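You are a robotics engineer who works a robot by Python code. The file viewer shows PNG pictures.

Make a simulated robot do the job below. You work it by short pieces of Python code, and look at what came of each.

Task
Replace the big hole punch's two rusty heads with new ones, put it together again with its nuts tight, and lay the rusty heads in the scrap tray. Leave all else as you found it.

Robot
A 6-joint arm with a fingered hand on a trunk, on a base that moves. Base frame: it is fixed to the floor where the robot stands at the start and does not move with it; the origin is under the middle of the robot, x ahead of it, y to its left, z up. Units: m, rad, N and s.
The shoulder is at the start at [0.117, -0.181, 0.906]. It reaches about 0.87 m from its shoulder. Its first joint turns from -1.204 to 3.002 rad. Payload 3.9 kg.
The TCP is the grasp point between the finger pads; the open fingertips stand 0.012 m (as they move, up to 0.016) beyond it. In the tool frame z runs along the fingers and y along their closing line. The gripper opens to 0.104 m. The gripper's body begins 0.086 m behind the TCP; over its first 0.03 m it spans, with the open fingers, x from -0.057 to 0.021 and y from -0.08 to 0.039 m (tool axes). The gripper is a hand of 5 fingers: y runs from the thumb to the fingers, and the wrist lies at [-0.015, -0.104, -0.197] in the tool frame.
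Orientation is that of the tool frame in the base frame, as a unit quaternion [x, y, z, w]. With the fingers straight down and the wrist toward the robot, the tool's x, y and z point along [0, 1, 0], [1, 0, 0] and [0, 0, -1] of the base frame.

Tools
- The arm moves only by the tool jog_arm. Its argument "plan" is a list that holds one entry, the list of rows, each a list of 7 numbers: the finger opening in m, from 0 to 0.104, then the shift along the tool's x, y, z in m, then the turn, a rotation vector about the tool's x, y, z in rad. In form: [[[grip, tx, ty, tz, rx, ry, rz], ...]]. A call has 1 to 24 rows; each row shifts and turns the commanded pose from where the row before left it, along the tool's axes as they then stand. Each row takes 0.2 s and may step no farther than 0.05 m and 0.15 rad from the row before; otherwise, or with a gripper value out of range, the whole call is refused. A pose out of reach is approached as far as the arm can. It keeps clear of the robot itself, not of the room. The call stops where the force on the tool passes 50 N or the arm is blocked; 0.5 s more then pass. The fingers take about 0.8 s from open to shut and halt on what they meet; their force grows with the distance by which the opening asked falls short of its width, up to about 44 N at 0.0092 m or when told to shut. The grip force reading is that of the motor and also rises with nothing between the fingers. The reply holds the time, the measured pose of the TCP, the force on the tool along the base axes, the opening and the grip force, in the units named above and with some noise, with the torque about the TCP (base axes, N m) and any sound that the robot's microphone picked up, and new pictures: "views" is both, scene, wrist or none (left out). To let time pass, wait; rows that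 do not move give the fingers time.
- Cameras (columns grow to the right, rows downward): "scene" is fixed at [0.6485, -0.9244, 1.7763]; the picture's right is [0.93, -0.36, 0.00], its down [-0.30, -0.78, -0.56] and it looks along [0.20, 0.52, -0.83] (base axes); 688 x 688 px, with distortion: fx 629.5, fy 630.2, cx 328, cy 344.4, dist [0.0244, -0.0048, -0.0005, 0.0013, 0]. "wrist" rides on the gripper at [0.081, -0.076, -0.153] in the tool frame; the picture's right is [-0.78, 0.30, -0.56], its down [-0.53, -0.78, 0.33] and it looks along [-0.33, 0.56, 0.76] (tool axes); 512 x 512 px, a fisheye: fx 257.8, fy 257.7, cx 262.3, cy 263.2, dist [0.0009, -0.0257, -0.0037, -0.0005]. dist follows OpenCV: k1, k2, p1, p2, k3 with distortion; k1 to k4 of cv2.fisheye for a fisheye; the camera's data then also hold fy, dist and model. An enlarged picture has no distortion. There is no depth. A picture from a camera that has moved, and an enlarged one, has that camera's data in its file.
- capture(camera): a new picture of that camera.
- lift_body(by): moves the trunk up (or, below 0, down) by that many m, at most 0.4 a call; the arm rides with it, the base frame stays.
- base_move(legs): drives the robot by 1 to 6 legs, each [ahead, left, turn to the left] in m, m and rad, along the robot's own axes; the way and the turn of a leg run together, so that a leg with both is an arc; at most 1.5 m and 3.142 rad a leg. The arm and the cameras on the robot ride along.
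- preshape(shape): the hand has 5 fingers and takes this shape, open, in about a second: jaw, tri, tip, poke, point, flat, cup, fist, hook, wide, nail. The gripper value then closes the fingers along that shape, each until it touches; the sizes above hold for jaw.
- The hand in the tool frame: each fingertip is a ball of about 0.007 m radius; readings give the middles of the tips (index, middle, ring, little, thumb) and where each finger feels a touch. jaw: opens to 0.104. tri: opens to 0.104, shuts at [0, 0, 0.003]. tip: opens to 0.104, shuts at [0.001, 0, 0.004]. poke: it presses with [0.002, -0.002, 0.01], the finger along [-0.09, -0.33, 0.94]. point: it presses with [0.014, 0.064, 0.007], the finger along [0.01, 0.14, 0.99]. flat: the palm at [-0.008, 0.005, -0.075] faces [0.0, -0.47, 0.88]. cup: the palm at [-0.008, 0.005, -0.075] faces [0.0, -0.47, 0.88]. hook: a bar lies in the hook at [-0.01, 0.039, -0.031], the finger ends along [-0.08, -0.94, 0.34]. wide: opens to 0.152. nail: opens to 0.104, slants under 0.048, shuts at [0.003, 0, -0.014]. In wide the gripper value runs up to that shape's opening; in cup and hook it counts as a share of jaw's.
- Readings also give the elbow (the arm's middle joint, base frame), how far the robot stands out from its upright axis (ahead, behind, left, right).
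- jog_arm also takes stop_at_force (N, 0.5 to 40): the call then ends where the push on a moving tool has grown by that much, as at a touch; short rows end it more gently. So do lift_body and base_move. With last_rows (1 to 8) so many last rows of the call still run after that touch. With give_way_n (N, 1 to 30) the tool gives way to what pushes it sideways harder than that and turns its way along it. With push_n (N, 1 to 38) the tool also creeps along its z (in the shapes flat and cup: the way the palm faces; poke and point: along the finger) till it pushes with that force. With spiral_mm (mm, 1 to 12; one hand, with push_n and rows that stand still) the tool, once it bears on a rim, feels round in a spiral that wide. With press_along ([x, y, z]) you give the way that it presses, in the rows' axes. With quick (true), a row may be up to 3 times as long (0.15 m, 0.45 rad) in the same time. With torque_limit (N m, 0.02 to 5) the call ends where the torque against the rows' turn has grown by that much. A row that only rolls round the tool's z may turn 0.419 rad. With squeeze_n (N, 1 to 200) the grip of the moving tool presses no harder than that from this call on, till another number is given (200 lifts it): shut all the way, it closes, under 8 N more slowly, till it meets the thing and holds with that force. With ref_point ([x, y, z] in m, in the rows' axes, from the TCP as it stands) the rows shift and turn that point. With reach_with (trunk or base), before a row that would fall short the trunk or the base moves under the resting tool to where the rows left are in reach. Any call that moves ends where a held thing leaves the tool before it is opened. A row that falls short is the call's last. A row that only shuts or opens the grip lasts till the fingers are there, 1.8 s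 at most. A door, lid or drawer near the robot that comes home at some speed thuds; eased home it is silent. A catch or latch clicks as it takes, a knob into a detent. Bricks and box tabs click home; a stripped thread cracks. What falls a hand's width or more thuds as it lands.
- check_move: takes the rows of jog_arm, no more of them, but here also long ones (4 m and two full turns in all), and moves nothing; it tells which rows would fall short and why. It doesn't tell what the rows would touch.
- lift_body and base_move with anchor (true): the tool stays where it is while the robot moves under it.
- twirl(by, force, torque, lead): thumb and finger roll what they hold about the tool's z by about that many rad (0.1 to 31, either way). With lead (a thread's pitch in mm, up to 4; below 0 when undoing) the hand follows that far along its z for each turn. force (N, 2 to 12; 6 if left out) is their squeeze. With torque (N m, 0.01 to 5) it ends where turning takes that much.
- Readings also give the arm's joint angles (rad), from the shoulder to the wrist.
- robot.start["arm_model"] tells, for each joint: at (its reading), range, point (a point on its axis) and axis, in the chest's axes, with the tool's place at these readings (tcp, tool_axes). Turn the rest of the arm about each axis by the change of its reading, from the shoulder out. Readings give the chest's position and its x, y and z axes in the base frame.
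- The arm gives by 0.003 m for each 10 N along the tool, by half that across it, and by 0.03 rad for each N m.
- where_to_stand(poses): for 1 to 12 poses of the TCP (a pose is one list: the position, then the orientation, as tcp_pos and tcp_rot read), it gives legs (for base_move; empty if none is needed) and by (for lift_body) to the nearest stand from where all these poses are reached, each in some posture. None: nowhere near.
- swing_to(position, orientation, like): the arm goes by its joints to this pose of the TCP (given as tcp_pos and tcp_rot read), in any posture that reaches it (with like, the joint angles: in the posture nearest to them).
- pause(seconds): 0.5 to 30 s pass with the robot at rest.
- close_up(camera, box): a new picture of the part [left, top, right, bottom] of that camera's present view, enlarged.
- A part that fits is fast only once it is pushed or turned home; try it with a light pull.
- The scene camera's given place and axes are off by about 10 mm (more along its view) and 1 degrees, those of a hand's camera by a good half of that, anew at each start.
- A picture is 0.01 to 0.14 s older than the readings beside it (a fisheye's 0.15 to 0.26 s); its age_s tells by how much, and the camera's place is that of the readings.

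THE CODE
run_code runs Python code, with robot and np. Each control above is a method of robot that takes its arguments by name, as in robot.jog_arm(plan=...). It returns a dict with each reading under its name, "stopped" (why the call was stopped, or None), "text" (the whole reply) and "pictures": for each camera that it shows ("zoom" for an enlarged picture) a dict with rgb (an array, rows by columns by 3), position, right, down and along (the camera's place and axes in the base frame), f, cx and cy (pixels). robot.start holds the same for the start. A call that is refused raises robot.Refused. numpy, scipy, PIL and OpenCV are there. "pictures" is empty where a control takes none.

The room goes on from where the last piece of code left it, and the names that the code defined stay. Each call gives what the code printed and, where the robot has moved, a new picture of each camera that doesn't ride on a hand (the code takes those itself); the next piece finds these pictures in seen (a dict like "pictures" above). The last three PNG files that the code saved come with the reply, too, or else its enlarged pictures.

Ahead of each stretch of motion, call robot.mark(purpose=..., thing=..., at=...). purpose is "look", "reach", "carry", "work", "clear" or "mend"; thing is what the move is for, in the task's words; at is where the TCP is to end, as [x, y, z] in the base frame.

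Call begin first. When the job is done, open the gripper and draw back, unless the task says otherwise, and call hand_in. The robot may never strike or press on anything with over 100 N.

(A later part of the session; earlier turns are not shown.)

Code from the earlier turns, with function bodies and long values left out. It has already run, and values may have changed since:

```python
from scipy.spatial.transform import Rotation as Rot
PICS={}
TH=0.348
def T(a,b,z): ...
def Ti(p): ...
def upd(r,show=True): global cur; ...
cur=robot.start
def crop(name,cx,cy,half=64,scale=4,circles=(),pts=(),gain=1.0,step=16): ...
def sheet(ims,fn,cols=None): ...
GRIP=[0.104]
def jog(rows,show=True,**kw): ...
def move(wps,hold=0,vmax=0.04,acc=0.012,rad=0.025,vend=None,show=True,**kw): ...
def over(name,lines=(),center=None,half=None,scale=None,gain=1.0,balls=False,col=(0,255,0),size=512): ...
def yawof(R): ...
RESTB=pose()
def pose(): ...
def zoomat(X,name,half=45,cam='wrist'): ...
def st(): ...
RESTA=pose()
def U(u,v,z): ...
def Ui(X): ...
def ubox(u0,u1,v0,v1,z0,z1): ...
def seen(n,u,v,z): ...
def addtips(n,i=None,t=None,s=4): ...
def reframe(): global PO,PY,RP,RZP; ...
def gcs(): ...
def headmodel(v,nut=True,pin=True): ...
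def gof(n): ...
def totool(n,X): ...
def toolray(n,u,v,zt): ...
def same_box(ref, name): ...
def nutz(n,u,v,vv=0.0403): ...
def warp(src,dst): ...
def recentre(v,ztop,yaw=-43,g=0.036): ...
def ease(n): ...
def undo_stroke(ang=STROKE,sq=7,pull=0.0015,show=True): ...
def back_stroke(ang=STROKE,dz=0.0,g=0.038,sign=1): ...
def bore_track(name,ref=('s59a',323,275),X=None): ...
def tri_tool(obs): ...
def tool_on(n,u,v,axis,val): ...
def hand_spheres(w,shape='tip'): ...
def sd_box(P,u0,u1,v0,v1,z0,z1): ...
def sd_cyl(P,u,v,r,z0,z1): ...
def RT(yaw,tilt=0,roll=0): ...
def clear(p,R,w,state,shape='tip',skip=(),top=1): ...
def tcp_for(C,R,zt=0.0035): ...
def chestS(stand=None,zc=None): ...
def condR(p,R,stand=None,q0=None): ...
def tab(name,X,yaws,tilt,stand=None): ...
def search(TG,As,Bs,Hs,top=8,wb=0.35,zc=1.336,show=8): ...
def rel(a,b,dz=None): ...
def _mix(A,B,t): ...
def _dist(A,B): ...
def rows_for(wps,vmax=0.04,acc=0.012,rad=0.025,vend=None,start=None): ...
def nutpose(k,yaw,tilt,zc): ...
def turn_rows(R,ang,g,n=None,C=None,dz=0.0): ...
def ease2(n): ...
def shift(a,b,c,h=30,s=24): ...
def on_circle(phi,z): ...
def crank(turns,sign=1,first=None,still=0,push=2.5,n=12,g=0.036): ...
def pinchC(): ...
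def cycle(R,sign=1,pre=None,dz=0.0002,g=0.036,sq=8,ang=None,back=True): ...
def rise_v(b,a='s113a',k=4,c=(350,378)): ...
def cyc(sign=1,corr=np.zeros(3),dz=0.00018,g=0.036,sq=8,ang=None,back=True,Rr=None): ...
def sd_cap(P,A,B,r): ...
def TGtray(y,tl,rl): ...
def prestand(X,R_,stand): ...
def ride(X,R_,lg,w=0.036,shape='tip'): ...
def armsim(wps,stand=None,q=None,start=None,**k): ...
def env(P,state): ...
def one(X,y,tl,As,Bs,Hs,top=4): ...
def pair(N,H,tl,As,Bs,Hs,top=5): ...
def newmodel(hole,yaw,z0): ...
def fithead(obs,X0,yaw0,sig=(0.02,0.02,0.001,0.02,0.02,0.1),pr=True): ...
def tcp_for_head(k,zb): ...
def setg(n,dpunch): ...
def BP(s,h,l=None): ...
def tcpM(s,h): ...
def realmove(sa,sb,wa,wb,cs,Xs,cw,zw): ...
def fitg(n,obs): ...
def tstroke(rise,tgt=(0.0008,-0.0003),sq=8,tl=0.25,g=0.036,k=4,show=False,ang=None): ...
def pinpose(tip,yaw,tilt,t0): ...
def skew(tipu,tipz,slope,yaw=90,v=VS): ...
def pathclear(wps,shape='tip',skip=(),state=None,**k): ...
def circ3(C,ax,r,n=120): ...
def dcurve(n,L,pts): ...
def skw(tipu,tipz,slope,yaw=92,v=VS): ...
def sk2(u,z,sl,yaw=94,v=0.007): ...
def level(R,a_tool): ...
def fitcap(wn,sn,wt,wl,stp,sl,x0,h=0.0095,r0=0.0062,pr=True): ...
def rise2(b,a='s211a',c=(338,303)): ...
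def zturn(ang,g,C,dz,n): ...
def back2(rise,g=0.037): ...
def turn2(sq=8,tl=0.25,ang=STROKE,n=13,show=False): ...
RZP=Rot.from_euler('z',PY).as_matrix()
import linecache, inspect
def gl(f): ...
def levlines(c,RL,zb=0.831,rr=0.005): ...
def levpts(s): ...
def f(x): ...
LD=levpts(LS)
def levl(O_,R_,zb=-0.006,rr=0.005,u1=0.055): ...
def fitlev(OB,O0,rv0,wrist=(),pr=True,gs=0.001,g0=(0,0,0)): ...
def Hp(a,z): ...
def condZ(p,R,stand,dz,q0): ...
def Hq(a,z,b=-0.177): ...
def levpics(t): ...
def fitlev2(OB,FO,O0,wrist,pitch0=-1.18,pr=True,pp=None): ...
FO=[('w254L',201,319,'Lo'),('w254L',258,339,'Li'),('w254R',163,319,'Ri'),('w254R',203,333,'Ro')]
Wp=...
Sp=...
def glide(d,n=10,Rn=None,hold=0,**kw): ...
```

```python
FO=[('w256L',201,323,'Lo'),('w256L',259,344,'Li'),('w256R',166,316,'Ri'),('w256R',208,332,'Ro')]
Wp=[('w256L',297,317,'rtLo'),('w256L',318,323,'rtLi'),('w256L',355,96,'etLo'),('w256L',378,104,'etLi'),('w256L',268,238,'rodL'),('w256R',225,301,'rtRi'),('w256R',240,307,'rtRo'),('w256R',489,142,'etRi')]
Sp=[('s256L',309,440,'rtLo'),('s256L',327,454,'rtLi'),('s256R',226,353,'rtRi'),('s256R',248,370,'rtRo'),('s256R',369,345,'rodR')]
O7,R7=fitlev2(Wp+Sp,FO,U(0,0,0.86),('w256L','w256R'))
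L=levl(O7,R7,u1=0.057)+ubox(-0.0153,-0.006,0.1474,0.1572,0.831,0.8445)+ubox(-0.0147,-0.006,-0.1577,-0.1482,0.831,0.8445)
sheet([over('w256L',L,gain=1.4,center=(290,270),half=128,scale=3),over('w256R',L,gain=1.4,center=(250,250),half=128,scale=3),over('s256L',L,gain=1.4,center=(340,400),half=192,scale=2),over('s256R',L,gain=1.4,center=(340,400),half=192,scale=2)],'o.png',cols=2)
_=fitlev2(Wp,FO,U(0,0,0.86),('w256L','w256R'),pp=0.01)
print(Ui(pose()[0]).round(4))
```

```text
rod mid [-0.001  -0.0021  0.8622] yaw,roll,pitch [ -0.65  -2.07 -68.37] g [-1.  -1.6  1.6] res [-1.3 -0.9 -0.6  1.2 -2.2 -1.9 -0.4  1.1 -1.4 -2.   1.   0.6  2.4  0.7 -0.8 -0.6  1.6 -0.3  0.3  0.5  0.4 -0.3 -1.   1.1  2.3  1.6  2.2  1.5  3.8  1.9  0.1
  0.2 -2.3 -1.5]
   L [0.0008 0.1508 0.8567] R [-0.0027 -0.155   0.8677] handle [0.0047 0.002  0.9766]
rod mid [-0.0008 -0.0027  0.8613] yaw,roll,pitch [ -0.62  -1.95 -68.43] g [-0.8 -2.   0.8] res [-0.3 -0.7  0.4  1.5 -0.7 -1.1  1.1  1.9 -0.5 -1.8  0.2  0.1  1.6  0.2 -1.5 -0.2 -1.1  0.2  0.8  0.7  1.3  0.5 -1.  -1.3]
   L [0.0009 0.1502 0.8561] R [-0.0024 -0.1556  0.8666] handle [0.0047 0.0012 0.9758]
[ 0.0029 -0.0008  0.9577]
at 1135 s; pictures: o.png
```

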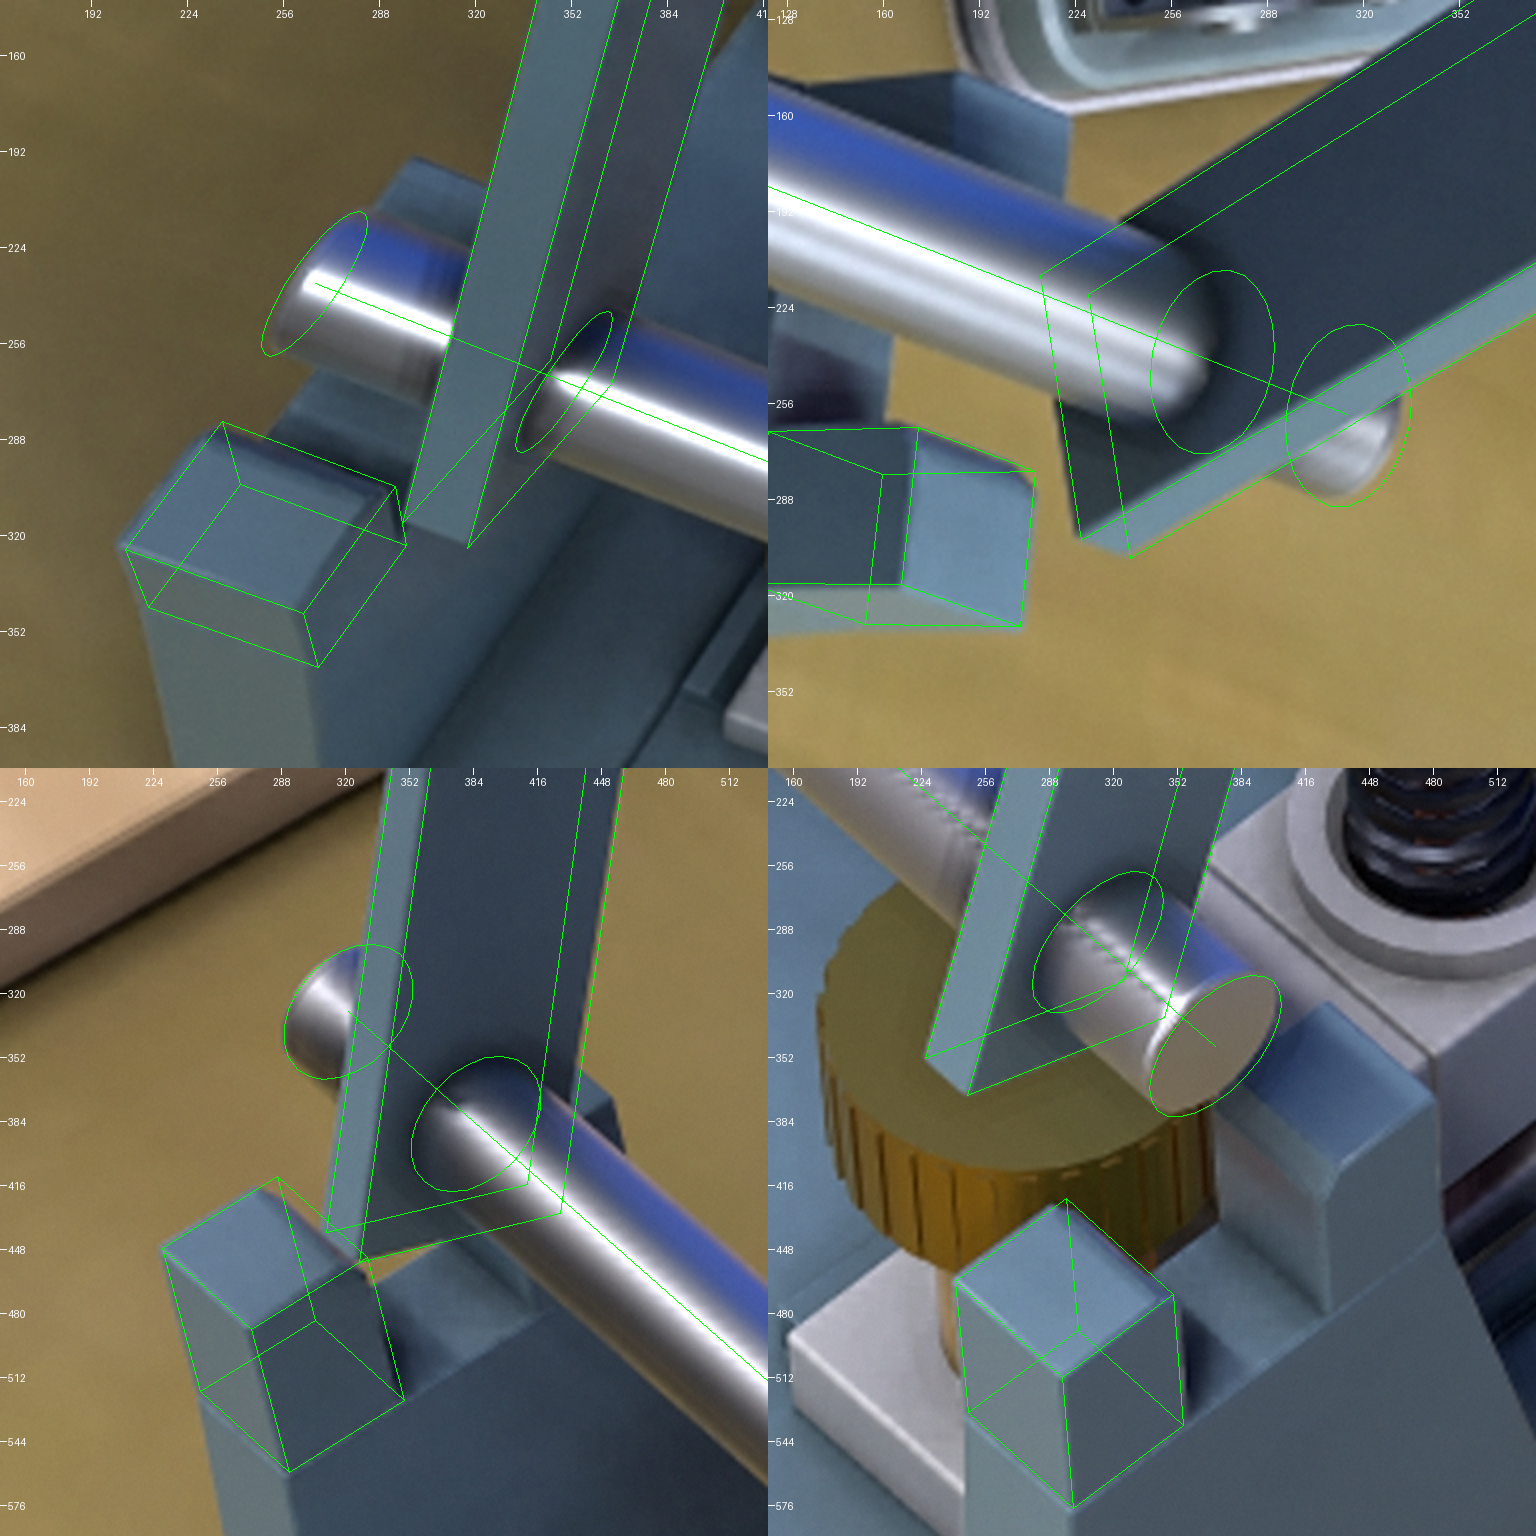

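```python
p,R=pose();Rn=Rot.from_euler('z',np.radians(0.55)).as_matrix()@R
w=[(p+RZP@np.array([0.0005,0.0002,-0.0072]),Rn),(p+RZP@np.array([0.0005,0.003,-0.0085]),Rn)]
r=move(w,hold=4,vmax=0.0013,acc=0.0004,rad=0.0015);st()
levpics(257)
sheet([crop('w257L',256,256,256,1,gain=1.4,step=32),crop('w257R',256,256,256,1,gain=1.4,step=32)],'o.png',cols=2)
```

```text
t 1137.7 stopped None | tcp [ 0.7668 -0.1402  0.9503] tab [ 0.673  -0.3933  0.9503] yaw -3.1 z [-0.003  0.002 -1.   ] | F [-1.7, -1.0, -5.6] T [-0.03, -0.01, 0.03] | grip 0.0 18.0 | q [0.026, 0.731, 0.0, 1.88, 0.644, -1.187, 0.182]
   > mean force: [-0.07, 0.26, -5.96]
   > touch: [[0.0094, 0.0095, -0.0158], [-0.0071, 0.01, -0.0144], -, -, [0.0031, -0.004, -0.0189]]
   > joints allow a turn about the tool's z of: [1.92, -1.571]
pose [ 0.673  -0.3932  0.95  ] yaw -3.07 z [-0.0017  0.001  -1.    ] d [ 0.6 -0.2 -0.6] tips [[0.0079, 0.005, 0.0037], [0.0024, -0.0011, 0.0009]]
at 1138 s; pictures: scene, s257L.png, s257R.png, o.png
```

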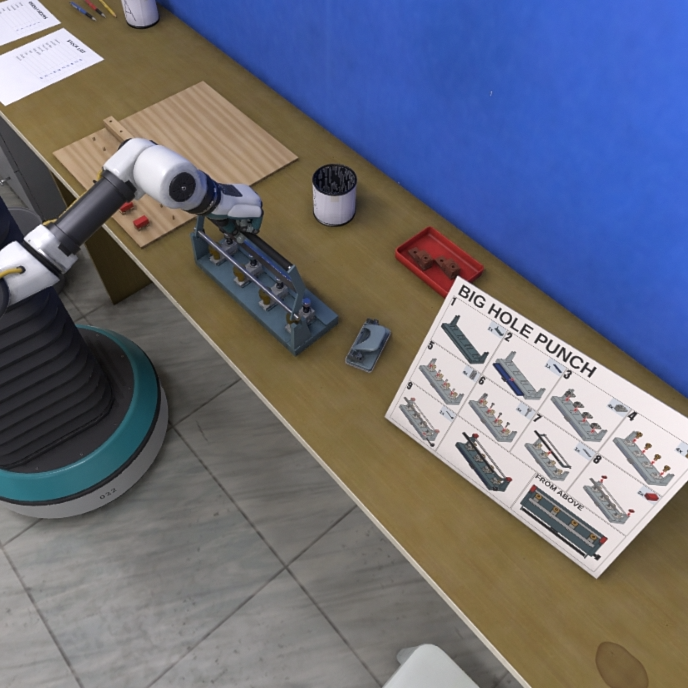

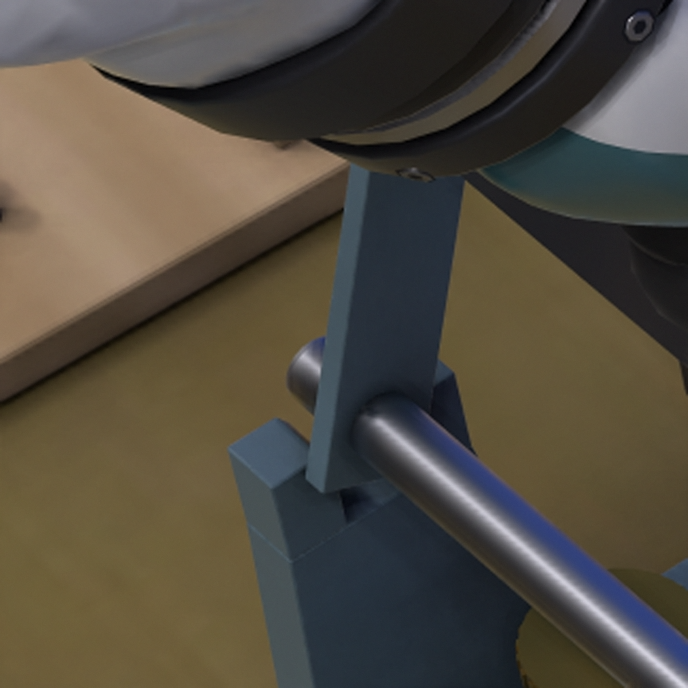

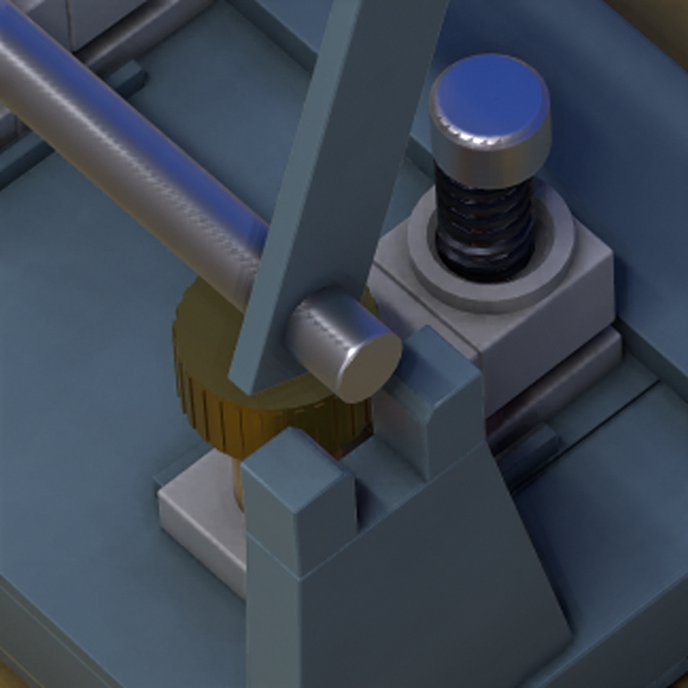

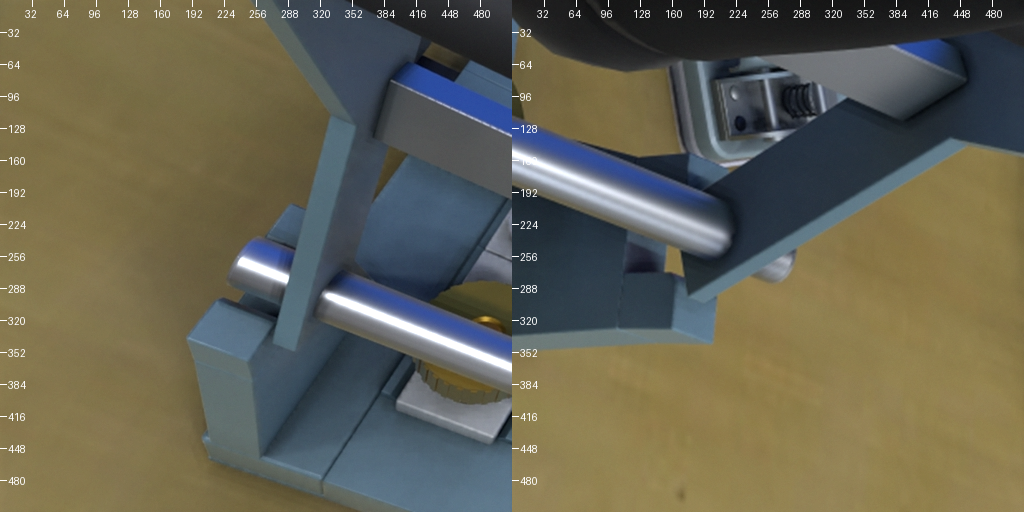

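```python
FO=[('w257L',188,338,'Lo'),('w257L',248,361,'Li'),('w257R',160,328,'Ri'),('w257R',202,343,'Ro')]
Wp=[('w257L',274,343,'rtLo'),('w257L',295,351,'rtLi'),('w257L',332,117,'etLo'),('w257L',355,126,'etLi'),('w257L',242,261,'rodL'),('w257R',176,296,'rtRi'),('w257R',190,302,'rtRo'),('w257R',438,138,'etRi')]
Sp=[('s257L',305,478,'rtLo'),('s257L',323,493,'rtLi'),('s257R',229,378,'rtRi'),('s257R',250,394,'rtRo'),('s257R',370,369,'rodR')]
O7,R7=fitlev2(Wp+Sp,FO,U(0,0,0.855),('w257L','w257R'))
for k in ('rtLo','rbLo','rtRo','rbRo'): print(k,Ui(O7+R7@LD[k]).round(4))
_=fitlev2(Wp,FO,U(0,0,0.86),('w257L','w257R'),pp=0.01)
print(Ui(pose()[0]).round(4))
```

```text
rod mid [-0.0005  0.0004  0.8535] yaw,roll,pitch [ -0.11  -1.98 -68.5 ] g [-0.2  0.1  0.6] res [-2.2 -0.8 -1.  -0.4 -2.1 -2.1  0.4  0.2 -0.2 -1.  -0.7  1.5  1.7  1.7 -0.3  0.5  1.1  0.9 -0.2  0.5  0.4 -1.2  0.1  0.9  3.4  0.9  2.3  0.3  4.4  0.4  0.
 -0.1 -2.1 -0.2]
   L [-0.0002  0.1533  0.8482] R [-0.0007 -0.1525  0.8587] handle [0.0049 0.0043 0.9679]
rtLo [-0.0107  0.147   0.8432]
rbLo [0.004  0.1467 0.8375]
rtRo [-0.0112 -0.1465  0.8534]
rbRo [ 0.0034 -0.1467  0.8476]
rod mid [-0.0001 -0.0001  0.8527] yaw,roll,pitch [ -0.05  -1.94 -68.57] g [ 0.  -0.3  0. ] res [-1.2 -0.2  0.1  0.1 -1.1 -1.   1.4  1.3  0.7 -0.4 -0.8  0.1  1.5  0.2 -0.6 -0.3 -0.9 -0.6  1.4 -0.4  0.8  0.5 -1.2  0.5]
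   L [-0.      0.1528  0.8475] R [-0.0003 -0.153   0.8579] handle [0.0051 0.0037 0.9672]
[0.0026 0.0001 0.95  ]
at 1138 s; pictures: none, as the robot has not moved
```

```python
p,R=pose()
w=[(p+RZP@np.array([0,0,-0.011]),R),(p+RZP@np.array([0.001,-0.003,-0.0178]),R)]
r=move(w,hold=3,vmax=0.002,acc=0.0006,rad=0.003);st();print(cur['touch'])
zoomat(U(0,0.15,0.845),'w258L',half=32);zoomat(U(0,-0.15,0.845),'w258R',half=26);zoomat(U(0,0.15,0.858),'s258L',half=12,cam='scene');zoomat(U(0,-0.15,0.858),'s258R',half=12,cam='scene')
sheet([crop('w258L',256,256,256,1,gain=1.4,step=32),crop('w258R',256,256,256,1,gain=1.4,step=32)],'o.png',cols=2)
```

```text
t 1140.8 stopped None | tcp [ 0.7683 -0.142   0.9326] tab [ 0.6738 -0.3955  0.9326] yaw -3.1 z [-0.003  0.002 -1.   ] | F [-0.1, 0.0, -5.0] T [0.0, -0.01, -0.02] | grip 0.0 17.3 | q [0.024, 0.702, 0.0, 1.834, 0.632, -1.154, 0.145]
   > mean force: [0.14, 0.26, -5.5]
   > touch: [[0.0088, 0.0092, -0.0161], [-0.0067, 0.0102, -0.0157], -, -, [0.0023, -0.0046, -0.0191]]
   > joints allow a turn about the tool's z of: [2.094, -1.745]
pose [ 0.6737 -0.3957  0.9325] yaw -3.03 z [-0.0003  0.0003 -1.    ] d [-0.2 -0.6 -0.3] tips [[0.0079, 0.005, 0.0037], [0.0024, -0.0011, 0.0009]]
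[[0.0088, 0.0092, -0.0161], [-0.0067, 0.0102, -0.0157], None, None, [0.0023, -0.0046, -0.0191]]
at 1141 s; pictures: scene, s258L.png, s258R.png, o.png
```

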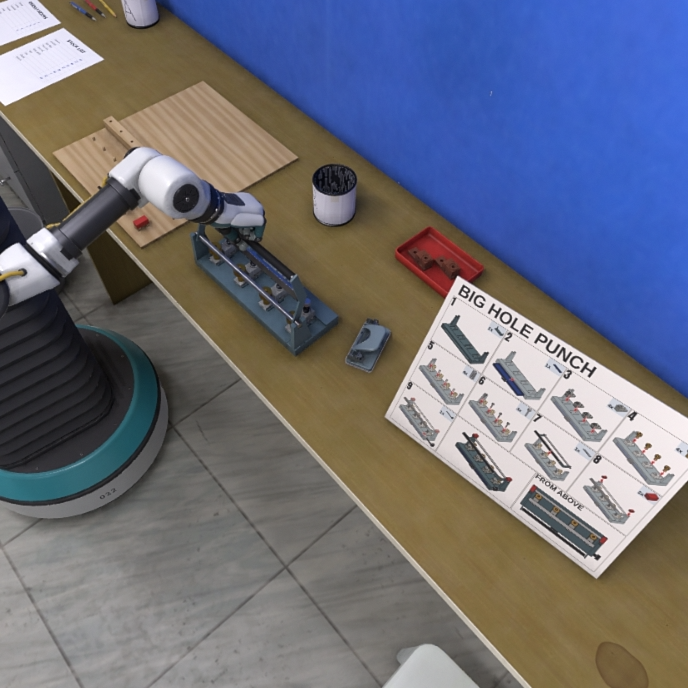

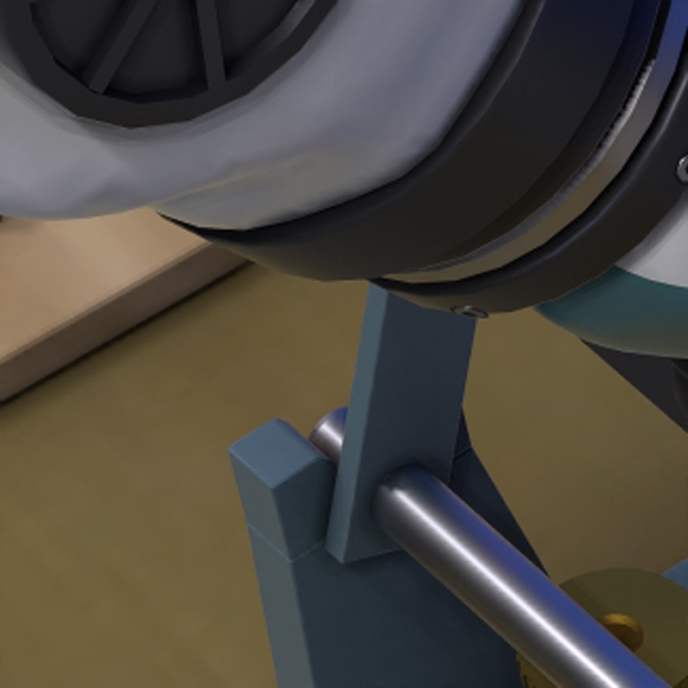

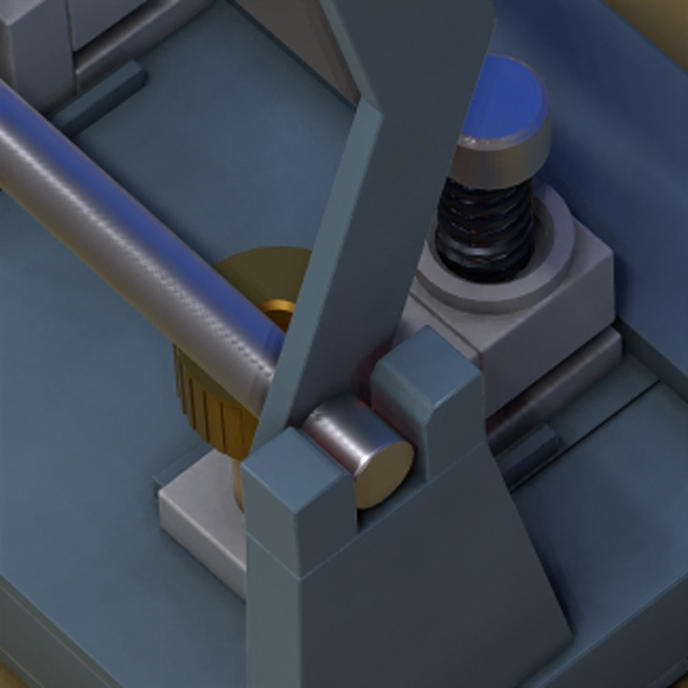

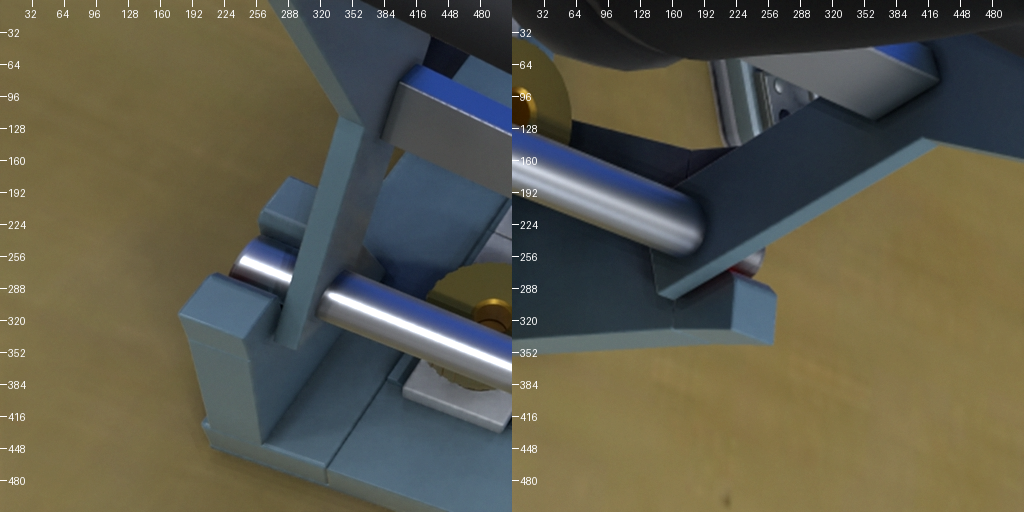

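```python
p,R=pose();pu=Ui(p);print(pu)
def arcp(deg,rad_=0.1122): a=np.radians(deg);return U(-0.0003+rad_*np.cos(a)-0.0025,pu[1],0.836+rad_*np.sin(a)-0.0175)
w=[(arcp(d),R) for d in (85,77,69,61,53,45,37,29,22,17.3)]
armsim(w,vmax=0.009,acc=0.002,rad=0.008)
rows=rows_for(w,0.009,0.002,0.008,0.002);print(len(rows))
robot.mark(purpose='work',thing="the punch's lever",at=[float(x) for x in w[-1][0]])
r=move(w,hold=2,vmax=0.009,acc=0.002,rad=0.008,vend=0.002,squeeze_n=10,stop_at_force=11);st();print(cur['touch'],cur['fingertips'])
zoomat(U(0.04,0.15,0.845),'w259L',half=50);zoomat(U(0.05,0.0,0.83),'s259a',half=85,cam='scene');zoomat(U(0.02,-0.15,0.84),'s259R',half=26,cam='scene')
```

```text
[ 0.0031 -0.0025  0.9325]
rows 19 sheet 0.360 sv 0.077 body 0.54 dq 0.04 lowest joint 1.005 [ 0.42  0.37  0.    1.19  0.45 -1.   -0.2 ]
19
t 1147.1 stopped None | tcp [ 0.8613 -0.1021  0.8519] tab [ 0.7749 -0.3897  0.8519] yaw -3.1 z [-0.003 -0.    -1.   ] | F [2.0, -0.6, -1.4] T [-0.06, 0.02, -0.01] | grip 0.0 9.8 | q [0.414, 0.368, 0.0, 1.216, 0.45, -1.014, -0.192]
   > mean force: [1.34, 0.79, -1.26]
   > touch: [[0.0102, 0.0097, -0.0214], -, -, -, [0.0027, -0.0037, -0.0204]]
   > joints allow a turn about the tool's z of: [1.745, -0.873]
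pose [ 0.7752 -0.3896  0.8523] yaw -3.09 z [-0.0015  0.0003 -1.    ] d [-0.6  1.1  0.3] tips [[0.0097, 0.0042, 0.0038], [0.0019, -0.0011, 0.0009]]
[[0.0102, 0.0097, -0.0214], None, None, None, [0.0027, -0.0037, -0.0204]] [[0.0097, 0.0042, 0.0038], [-0.0097, -0.0035, 0.001], [-0.0256, -0.0049, -0.0655], [-0.0375, -0.0059, -0.0708], [0.0019, -0.0011, 0.0009]]
at 1147 s; pictures: scene, w259L.png, s259a.png, s259R.png
```

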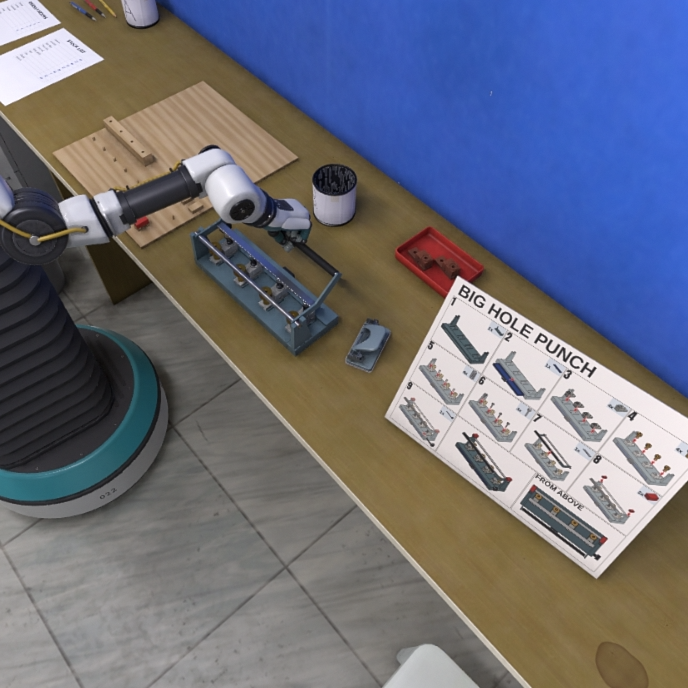

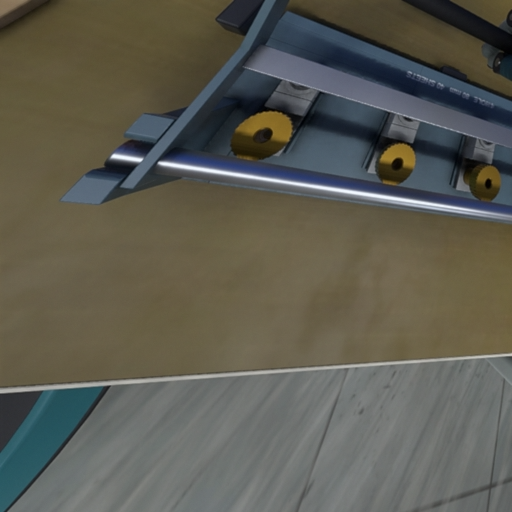

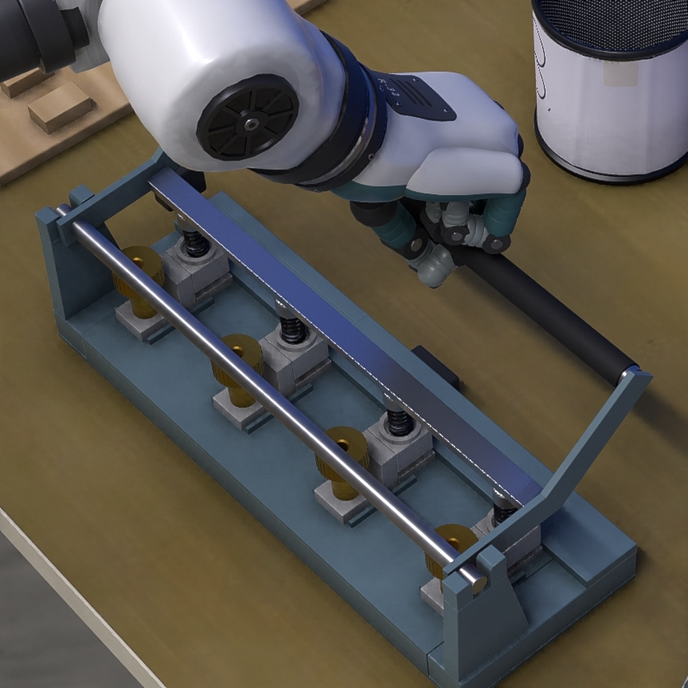

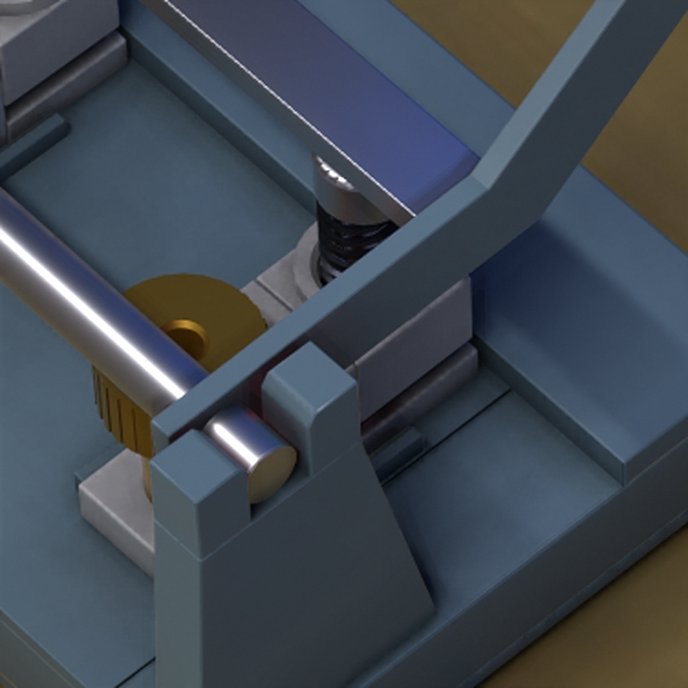

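```python
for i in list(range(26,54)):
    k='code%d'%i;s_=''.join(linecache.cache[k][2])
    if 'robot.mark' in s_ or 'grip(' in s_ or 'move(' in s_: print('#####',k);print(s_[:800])
print(Ti(RESTA[0]),np.degrees(yawof(RESTA[1])-TH),Ti(RESTB[0]),np.degrees(yawof(RESTB[1])-TH))
```

```text
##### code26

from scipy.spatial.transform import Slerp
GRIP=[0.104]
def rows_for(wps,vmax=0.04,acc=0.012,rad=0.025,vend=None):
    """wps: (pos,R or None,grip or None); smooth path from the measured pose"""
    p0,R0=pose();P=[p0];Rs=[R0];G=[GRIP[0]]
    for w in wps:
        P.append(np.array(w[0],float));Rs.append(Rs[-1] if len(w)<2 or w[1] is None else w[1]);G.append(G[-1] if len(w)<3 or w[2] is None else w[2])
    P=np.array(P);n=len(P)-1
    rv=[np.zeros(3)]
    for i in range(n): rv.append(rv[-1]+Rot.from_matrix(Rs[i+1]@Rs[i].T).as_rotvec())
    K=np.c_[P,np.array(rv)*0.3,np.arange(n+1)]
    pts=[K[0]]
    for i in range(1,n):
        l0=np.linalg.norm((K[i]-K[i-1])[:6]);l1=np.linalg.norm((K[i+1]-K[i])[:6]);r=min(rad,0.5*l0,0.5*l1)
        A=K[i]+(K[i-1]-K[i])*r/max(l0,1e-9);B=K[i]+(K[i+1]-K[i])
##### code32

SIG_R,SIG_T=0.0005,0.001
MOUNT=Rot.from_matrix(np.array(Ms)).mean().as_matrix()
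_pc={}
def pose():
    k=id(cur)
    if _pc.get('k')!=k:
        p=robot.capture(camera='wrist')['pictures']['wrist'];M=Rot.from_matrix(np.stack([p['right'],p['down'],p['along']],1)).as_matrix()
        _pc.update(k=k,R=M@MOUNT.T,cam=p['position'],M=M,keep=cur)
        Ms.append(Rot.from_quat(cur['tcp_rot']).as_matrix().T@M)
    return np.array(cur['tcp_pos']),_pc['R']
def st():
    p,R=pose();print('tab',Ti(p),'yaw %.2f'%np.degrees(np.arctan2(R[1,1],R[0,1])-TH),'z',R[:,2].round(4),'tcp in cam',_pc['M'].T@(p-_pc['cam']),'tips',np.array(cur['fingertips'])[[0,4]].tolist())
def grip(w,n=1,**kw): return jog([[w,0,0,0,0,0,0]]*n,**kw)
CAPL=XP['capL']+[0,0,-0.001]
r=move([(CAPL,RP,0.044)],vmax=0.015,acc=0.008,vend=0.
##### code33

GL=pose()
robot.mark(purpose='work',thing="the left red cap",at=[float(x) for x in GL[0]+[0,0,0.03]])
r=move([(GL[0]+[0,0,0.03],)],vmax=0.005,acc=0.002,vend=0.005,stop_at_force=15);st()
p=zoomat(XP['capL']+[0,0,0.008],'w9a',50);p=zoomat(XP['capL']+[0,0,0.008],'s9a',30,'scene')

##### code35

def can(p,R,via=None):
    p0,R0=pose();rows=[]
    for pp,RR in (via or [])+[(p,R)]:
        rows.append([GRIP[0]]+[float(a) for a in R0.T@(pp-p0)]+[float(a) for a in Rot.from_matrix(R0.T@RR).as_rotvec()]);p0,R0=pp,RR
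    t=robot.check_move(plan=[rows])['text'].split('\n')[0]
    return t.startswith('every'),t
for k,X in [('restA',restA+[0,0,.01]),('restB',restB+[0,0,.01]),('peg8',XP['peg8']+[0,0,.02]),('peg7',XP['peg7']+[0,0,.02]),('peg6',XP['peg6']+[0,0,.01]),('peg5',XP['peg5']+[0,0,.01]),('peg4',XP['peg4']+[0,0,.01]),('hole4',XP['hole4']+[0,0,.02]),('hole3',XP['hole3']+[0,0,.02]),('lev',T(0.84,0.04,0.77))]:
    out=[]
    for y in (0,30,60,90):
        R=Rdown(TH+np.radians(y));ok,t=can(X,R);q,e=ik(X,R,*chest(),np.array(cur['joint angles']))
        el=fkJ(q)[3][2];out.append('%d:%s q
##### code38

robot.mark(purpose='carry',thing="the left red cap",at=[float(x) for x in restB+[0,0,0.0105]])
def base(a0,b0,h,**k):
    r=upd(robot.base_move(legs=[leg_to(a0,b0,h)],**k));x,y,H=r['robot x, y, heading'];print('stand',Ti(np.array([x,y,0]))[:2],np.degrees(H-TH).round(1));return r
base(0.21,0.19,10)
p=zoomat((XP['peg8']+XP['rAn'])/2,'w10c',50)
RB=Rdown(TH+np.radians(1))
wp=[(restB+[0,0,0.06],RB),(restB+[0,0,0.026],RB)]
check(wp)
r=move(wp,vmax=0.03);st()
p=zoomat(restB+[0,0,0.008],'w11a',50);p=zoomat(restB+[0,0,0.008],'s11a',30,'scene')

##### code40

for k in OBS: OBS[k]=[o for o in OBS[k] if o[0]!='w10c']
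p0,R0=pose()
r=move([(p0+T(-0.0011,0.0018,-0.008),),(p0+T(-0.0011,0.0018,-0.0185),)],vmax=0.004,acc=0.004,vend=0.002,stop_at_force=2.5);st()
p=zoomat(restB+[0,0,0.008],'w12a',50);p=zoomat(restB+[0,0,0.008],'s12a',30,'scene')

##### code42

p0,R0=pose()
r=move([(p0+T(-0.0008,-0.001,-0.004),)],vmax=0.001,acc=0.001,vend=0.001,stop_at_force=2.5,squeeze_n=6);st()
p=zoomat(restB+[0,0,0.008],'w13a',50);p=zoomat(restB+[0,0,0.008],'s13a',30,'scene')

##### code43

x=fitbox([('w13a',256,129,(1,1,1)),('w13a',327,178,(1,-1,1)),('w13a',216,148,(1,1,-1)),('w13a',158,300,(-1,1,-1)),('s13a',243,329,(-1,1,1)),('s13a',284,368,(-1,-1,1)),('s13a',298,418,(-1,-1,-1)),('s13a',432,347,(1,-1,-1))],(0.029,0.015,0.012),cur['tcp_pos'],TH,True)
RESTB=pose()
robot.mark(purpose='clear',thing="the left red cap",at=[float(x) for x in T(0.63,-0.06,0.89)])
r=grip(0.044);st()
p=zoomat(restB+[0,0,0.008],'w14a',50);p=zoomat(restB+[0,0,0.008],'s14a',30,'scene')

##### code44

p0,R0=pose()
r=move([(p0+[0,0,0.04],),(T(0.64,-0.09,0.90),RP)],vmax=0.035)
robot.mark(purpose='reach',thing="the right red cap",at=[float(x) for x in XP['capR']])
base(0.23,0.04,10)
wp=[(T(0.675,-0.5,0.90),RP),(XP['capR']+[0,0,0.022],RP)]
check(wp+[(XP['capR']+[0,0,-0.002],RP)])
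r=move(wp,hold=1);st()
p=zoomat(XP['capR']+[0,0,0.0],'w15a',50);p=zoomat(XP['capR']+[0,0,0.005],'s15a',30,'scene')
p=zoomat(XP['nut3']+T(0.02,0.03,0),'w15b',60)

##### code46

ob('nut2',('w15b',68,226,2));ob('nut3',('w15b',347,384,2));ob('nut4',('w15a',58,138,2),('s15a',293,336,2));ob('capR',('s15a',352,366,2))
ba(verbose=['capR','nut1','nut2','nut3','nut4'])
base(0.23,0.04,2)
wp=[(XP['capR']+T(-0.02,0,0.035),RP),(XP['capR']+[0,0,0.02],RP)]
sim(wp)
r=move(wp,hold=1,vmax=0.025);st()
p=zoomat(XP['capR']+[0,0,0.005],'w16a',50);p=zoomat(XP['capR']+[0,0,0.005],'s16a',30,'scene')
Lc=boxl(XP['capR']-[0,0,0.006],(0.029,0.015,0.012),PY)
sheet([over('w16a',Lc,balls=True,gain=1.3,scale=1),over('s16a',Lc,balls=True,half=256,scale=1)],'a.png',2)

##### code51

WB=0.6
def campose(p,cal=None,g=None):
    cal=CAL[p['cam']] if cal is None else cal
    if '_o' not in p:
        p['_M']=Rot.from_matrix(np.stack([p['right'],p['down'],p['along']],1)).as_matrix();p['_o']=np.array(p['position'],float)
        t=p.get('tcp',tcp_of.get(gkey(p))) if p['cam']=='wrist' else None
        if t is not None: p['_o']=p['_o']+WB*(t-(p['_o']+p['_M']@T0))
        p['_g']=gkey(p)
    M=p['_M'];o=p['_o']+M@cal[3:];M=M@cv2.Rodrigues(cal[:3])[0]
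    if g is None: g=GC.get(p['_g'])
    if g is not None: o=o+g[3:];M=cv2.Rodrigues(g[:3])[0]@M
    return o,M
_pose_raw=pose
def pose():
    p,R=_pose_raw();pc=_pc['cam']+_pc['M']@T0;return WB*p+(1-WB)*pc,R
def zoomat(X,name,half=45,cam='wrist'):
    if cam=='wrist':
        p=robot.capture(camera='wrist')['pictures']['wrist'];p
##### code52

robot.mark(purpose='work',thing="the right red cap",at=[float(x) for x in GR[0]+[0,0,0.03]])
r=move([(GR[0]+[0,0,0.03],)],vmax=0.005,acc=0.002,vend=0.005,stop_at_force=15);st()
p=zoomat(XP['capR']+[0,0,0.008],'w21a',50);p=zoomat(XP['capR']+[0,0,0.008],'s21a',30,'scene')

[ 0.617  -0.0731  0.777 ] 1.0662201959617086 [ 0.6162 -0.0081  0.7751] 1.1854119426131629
at 1147 s; pictures: none, as the robot has not moved
```

```python
zoomat(T(0.615,-0.04,0.77),'s260a',half=22,cam='scene')
sheet([over(n,[],gain=1.3,center=(256,256) if n[0]=='w' else (344,344),half=256,scale=1) for n in ('w7a','w8a','w9a','s8a','w19a','w20a','w21a','s20a','w23a')],'o.png',cols=3)
for n in ('w7a','w8a','w9a','w12a','w13a','w14a','w18a','w19a','w20a','w21a','w22a','w23a'):
    p_=PICS[n]
    if 'P' in p_: print(n,Ti(p_['P']).round(4),((p_['tips']-p_['P'])@p_['R'])[[0,1,2,4]].round(4).tolist())
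```

```text
w19a [ 0.6799 -0.5469  0.8544] [[-0.0001, 0.0284, 0.0038], [-0.0084, -0.0049, -0.0481], [-0.0248, -0.007, -0.0553], [-0.0003, -0.0301, 0.0029]]
w20a [ 0.6797 -0.5479  0.8545] [[0.0021, 0.0178, 0.0045], [-0.0078, -0.0045, -0.0539], [-0.024, -0.0067, -0.0606], [0.0005, -0.0202, 0.0034]]
w21a [ 0.6785 -0.547   0.8849] [[0.0005, 0.0178, 0.0041], [-0.0075, -0.0024, -0.059], [-0.0251, -0.0054, -0.0658], [0.0005, -0.0202, 0.0034]]
w22a [ 0.6157 -0.0754  0.783 ] [[0.0001, 0.0179, 0.0043], [-0.0075, -0.0024, -0.059], [-0.025, -0.0043, -0.0647], [-0.0002, -0.0219, 0.0037]]
w23a [ 0.6172 -0.073   0.7766] [[-0.0001, 0.0297, 0.0038], [-0.0092, -0.0042, -0.0465], [-0.0253, -0.0067, -0.0562], [0.0002, -0.03, 0.0028]]
at 1147 s; pictures: s260a.png, o.png
```

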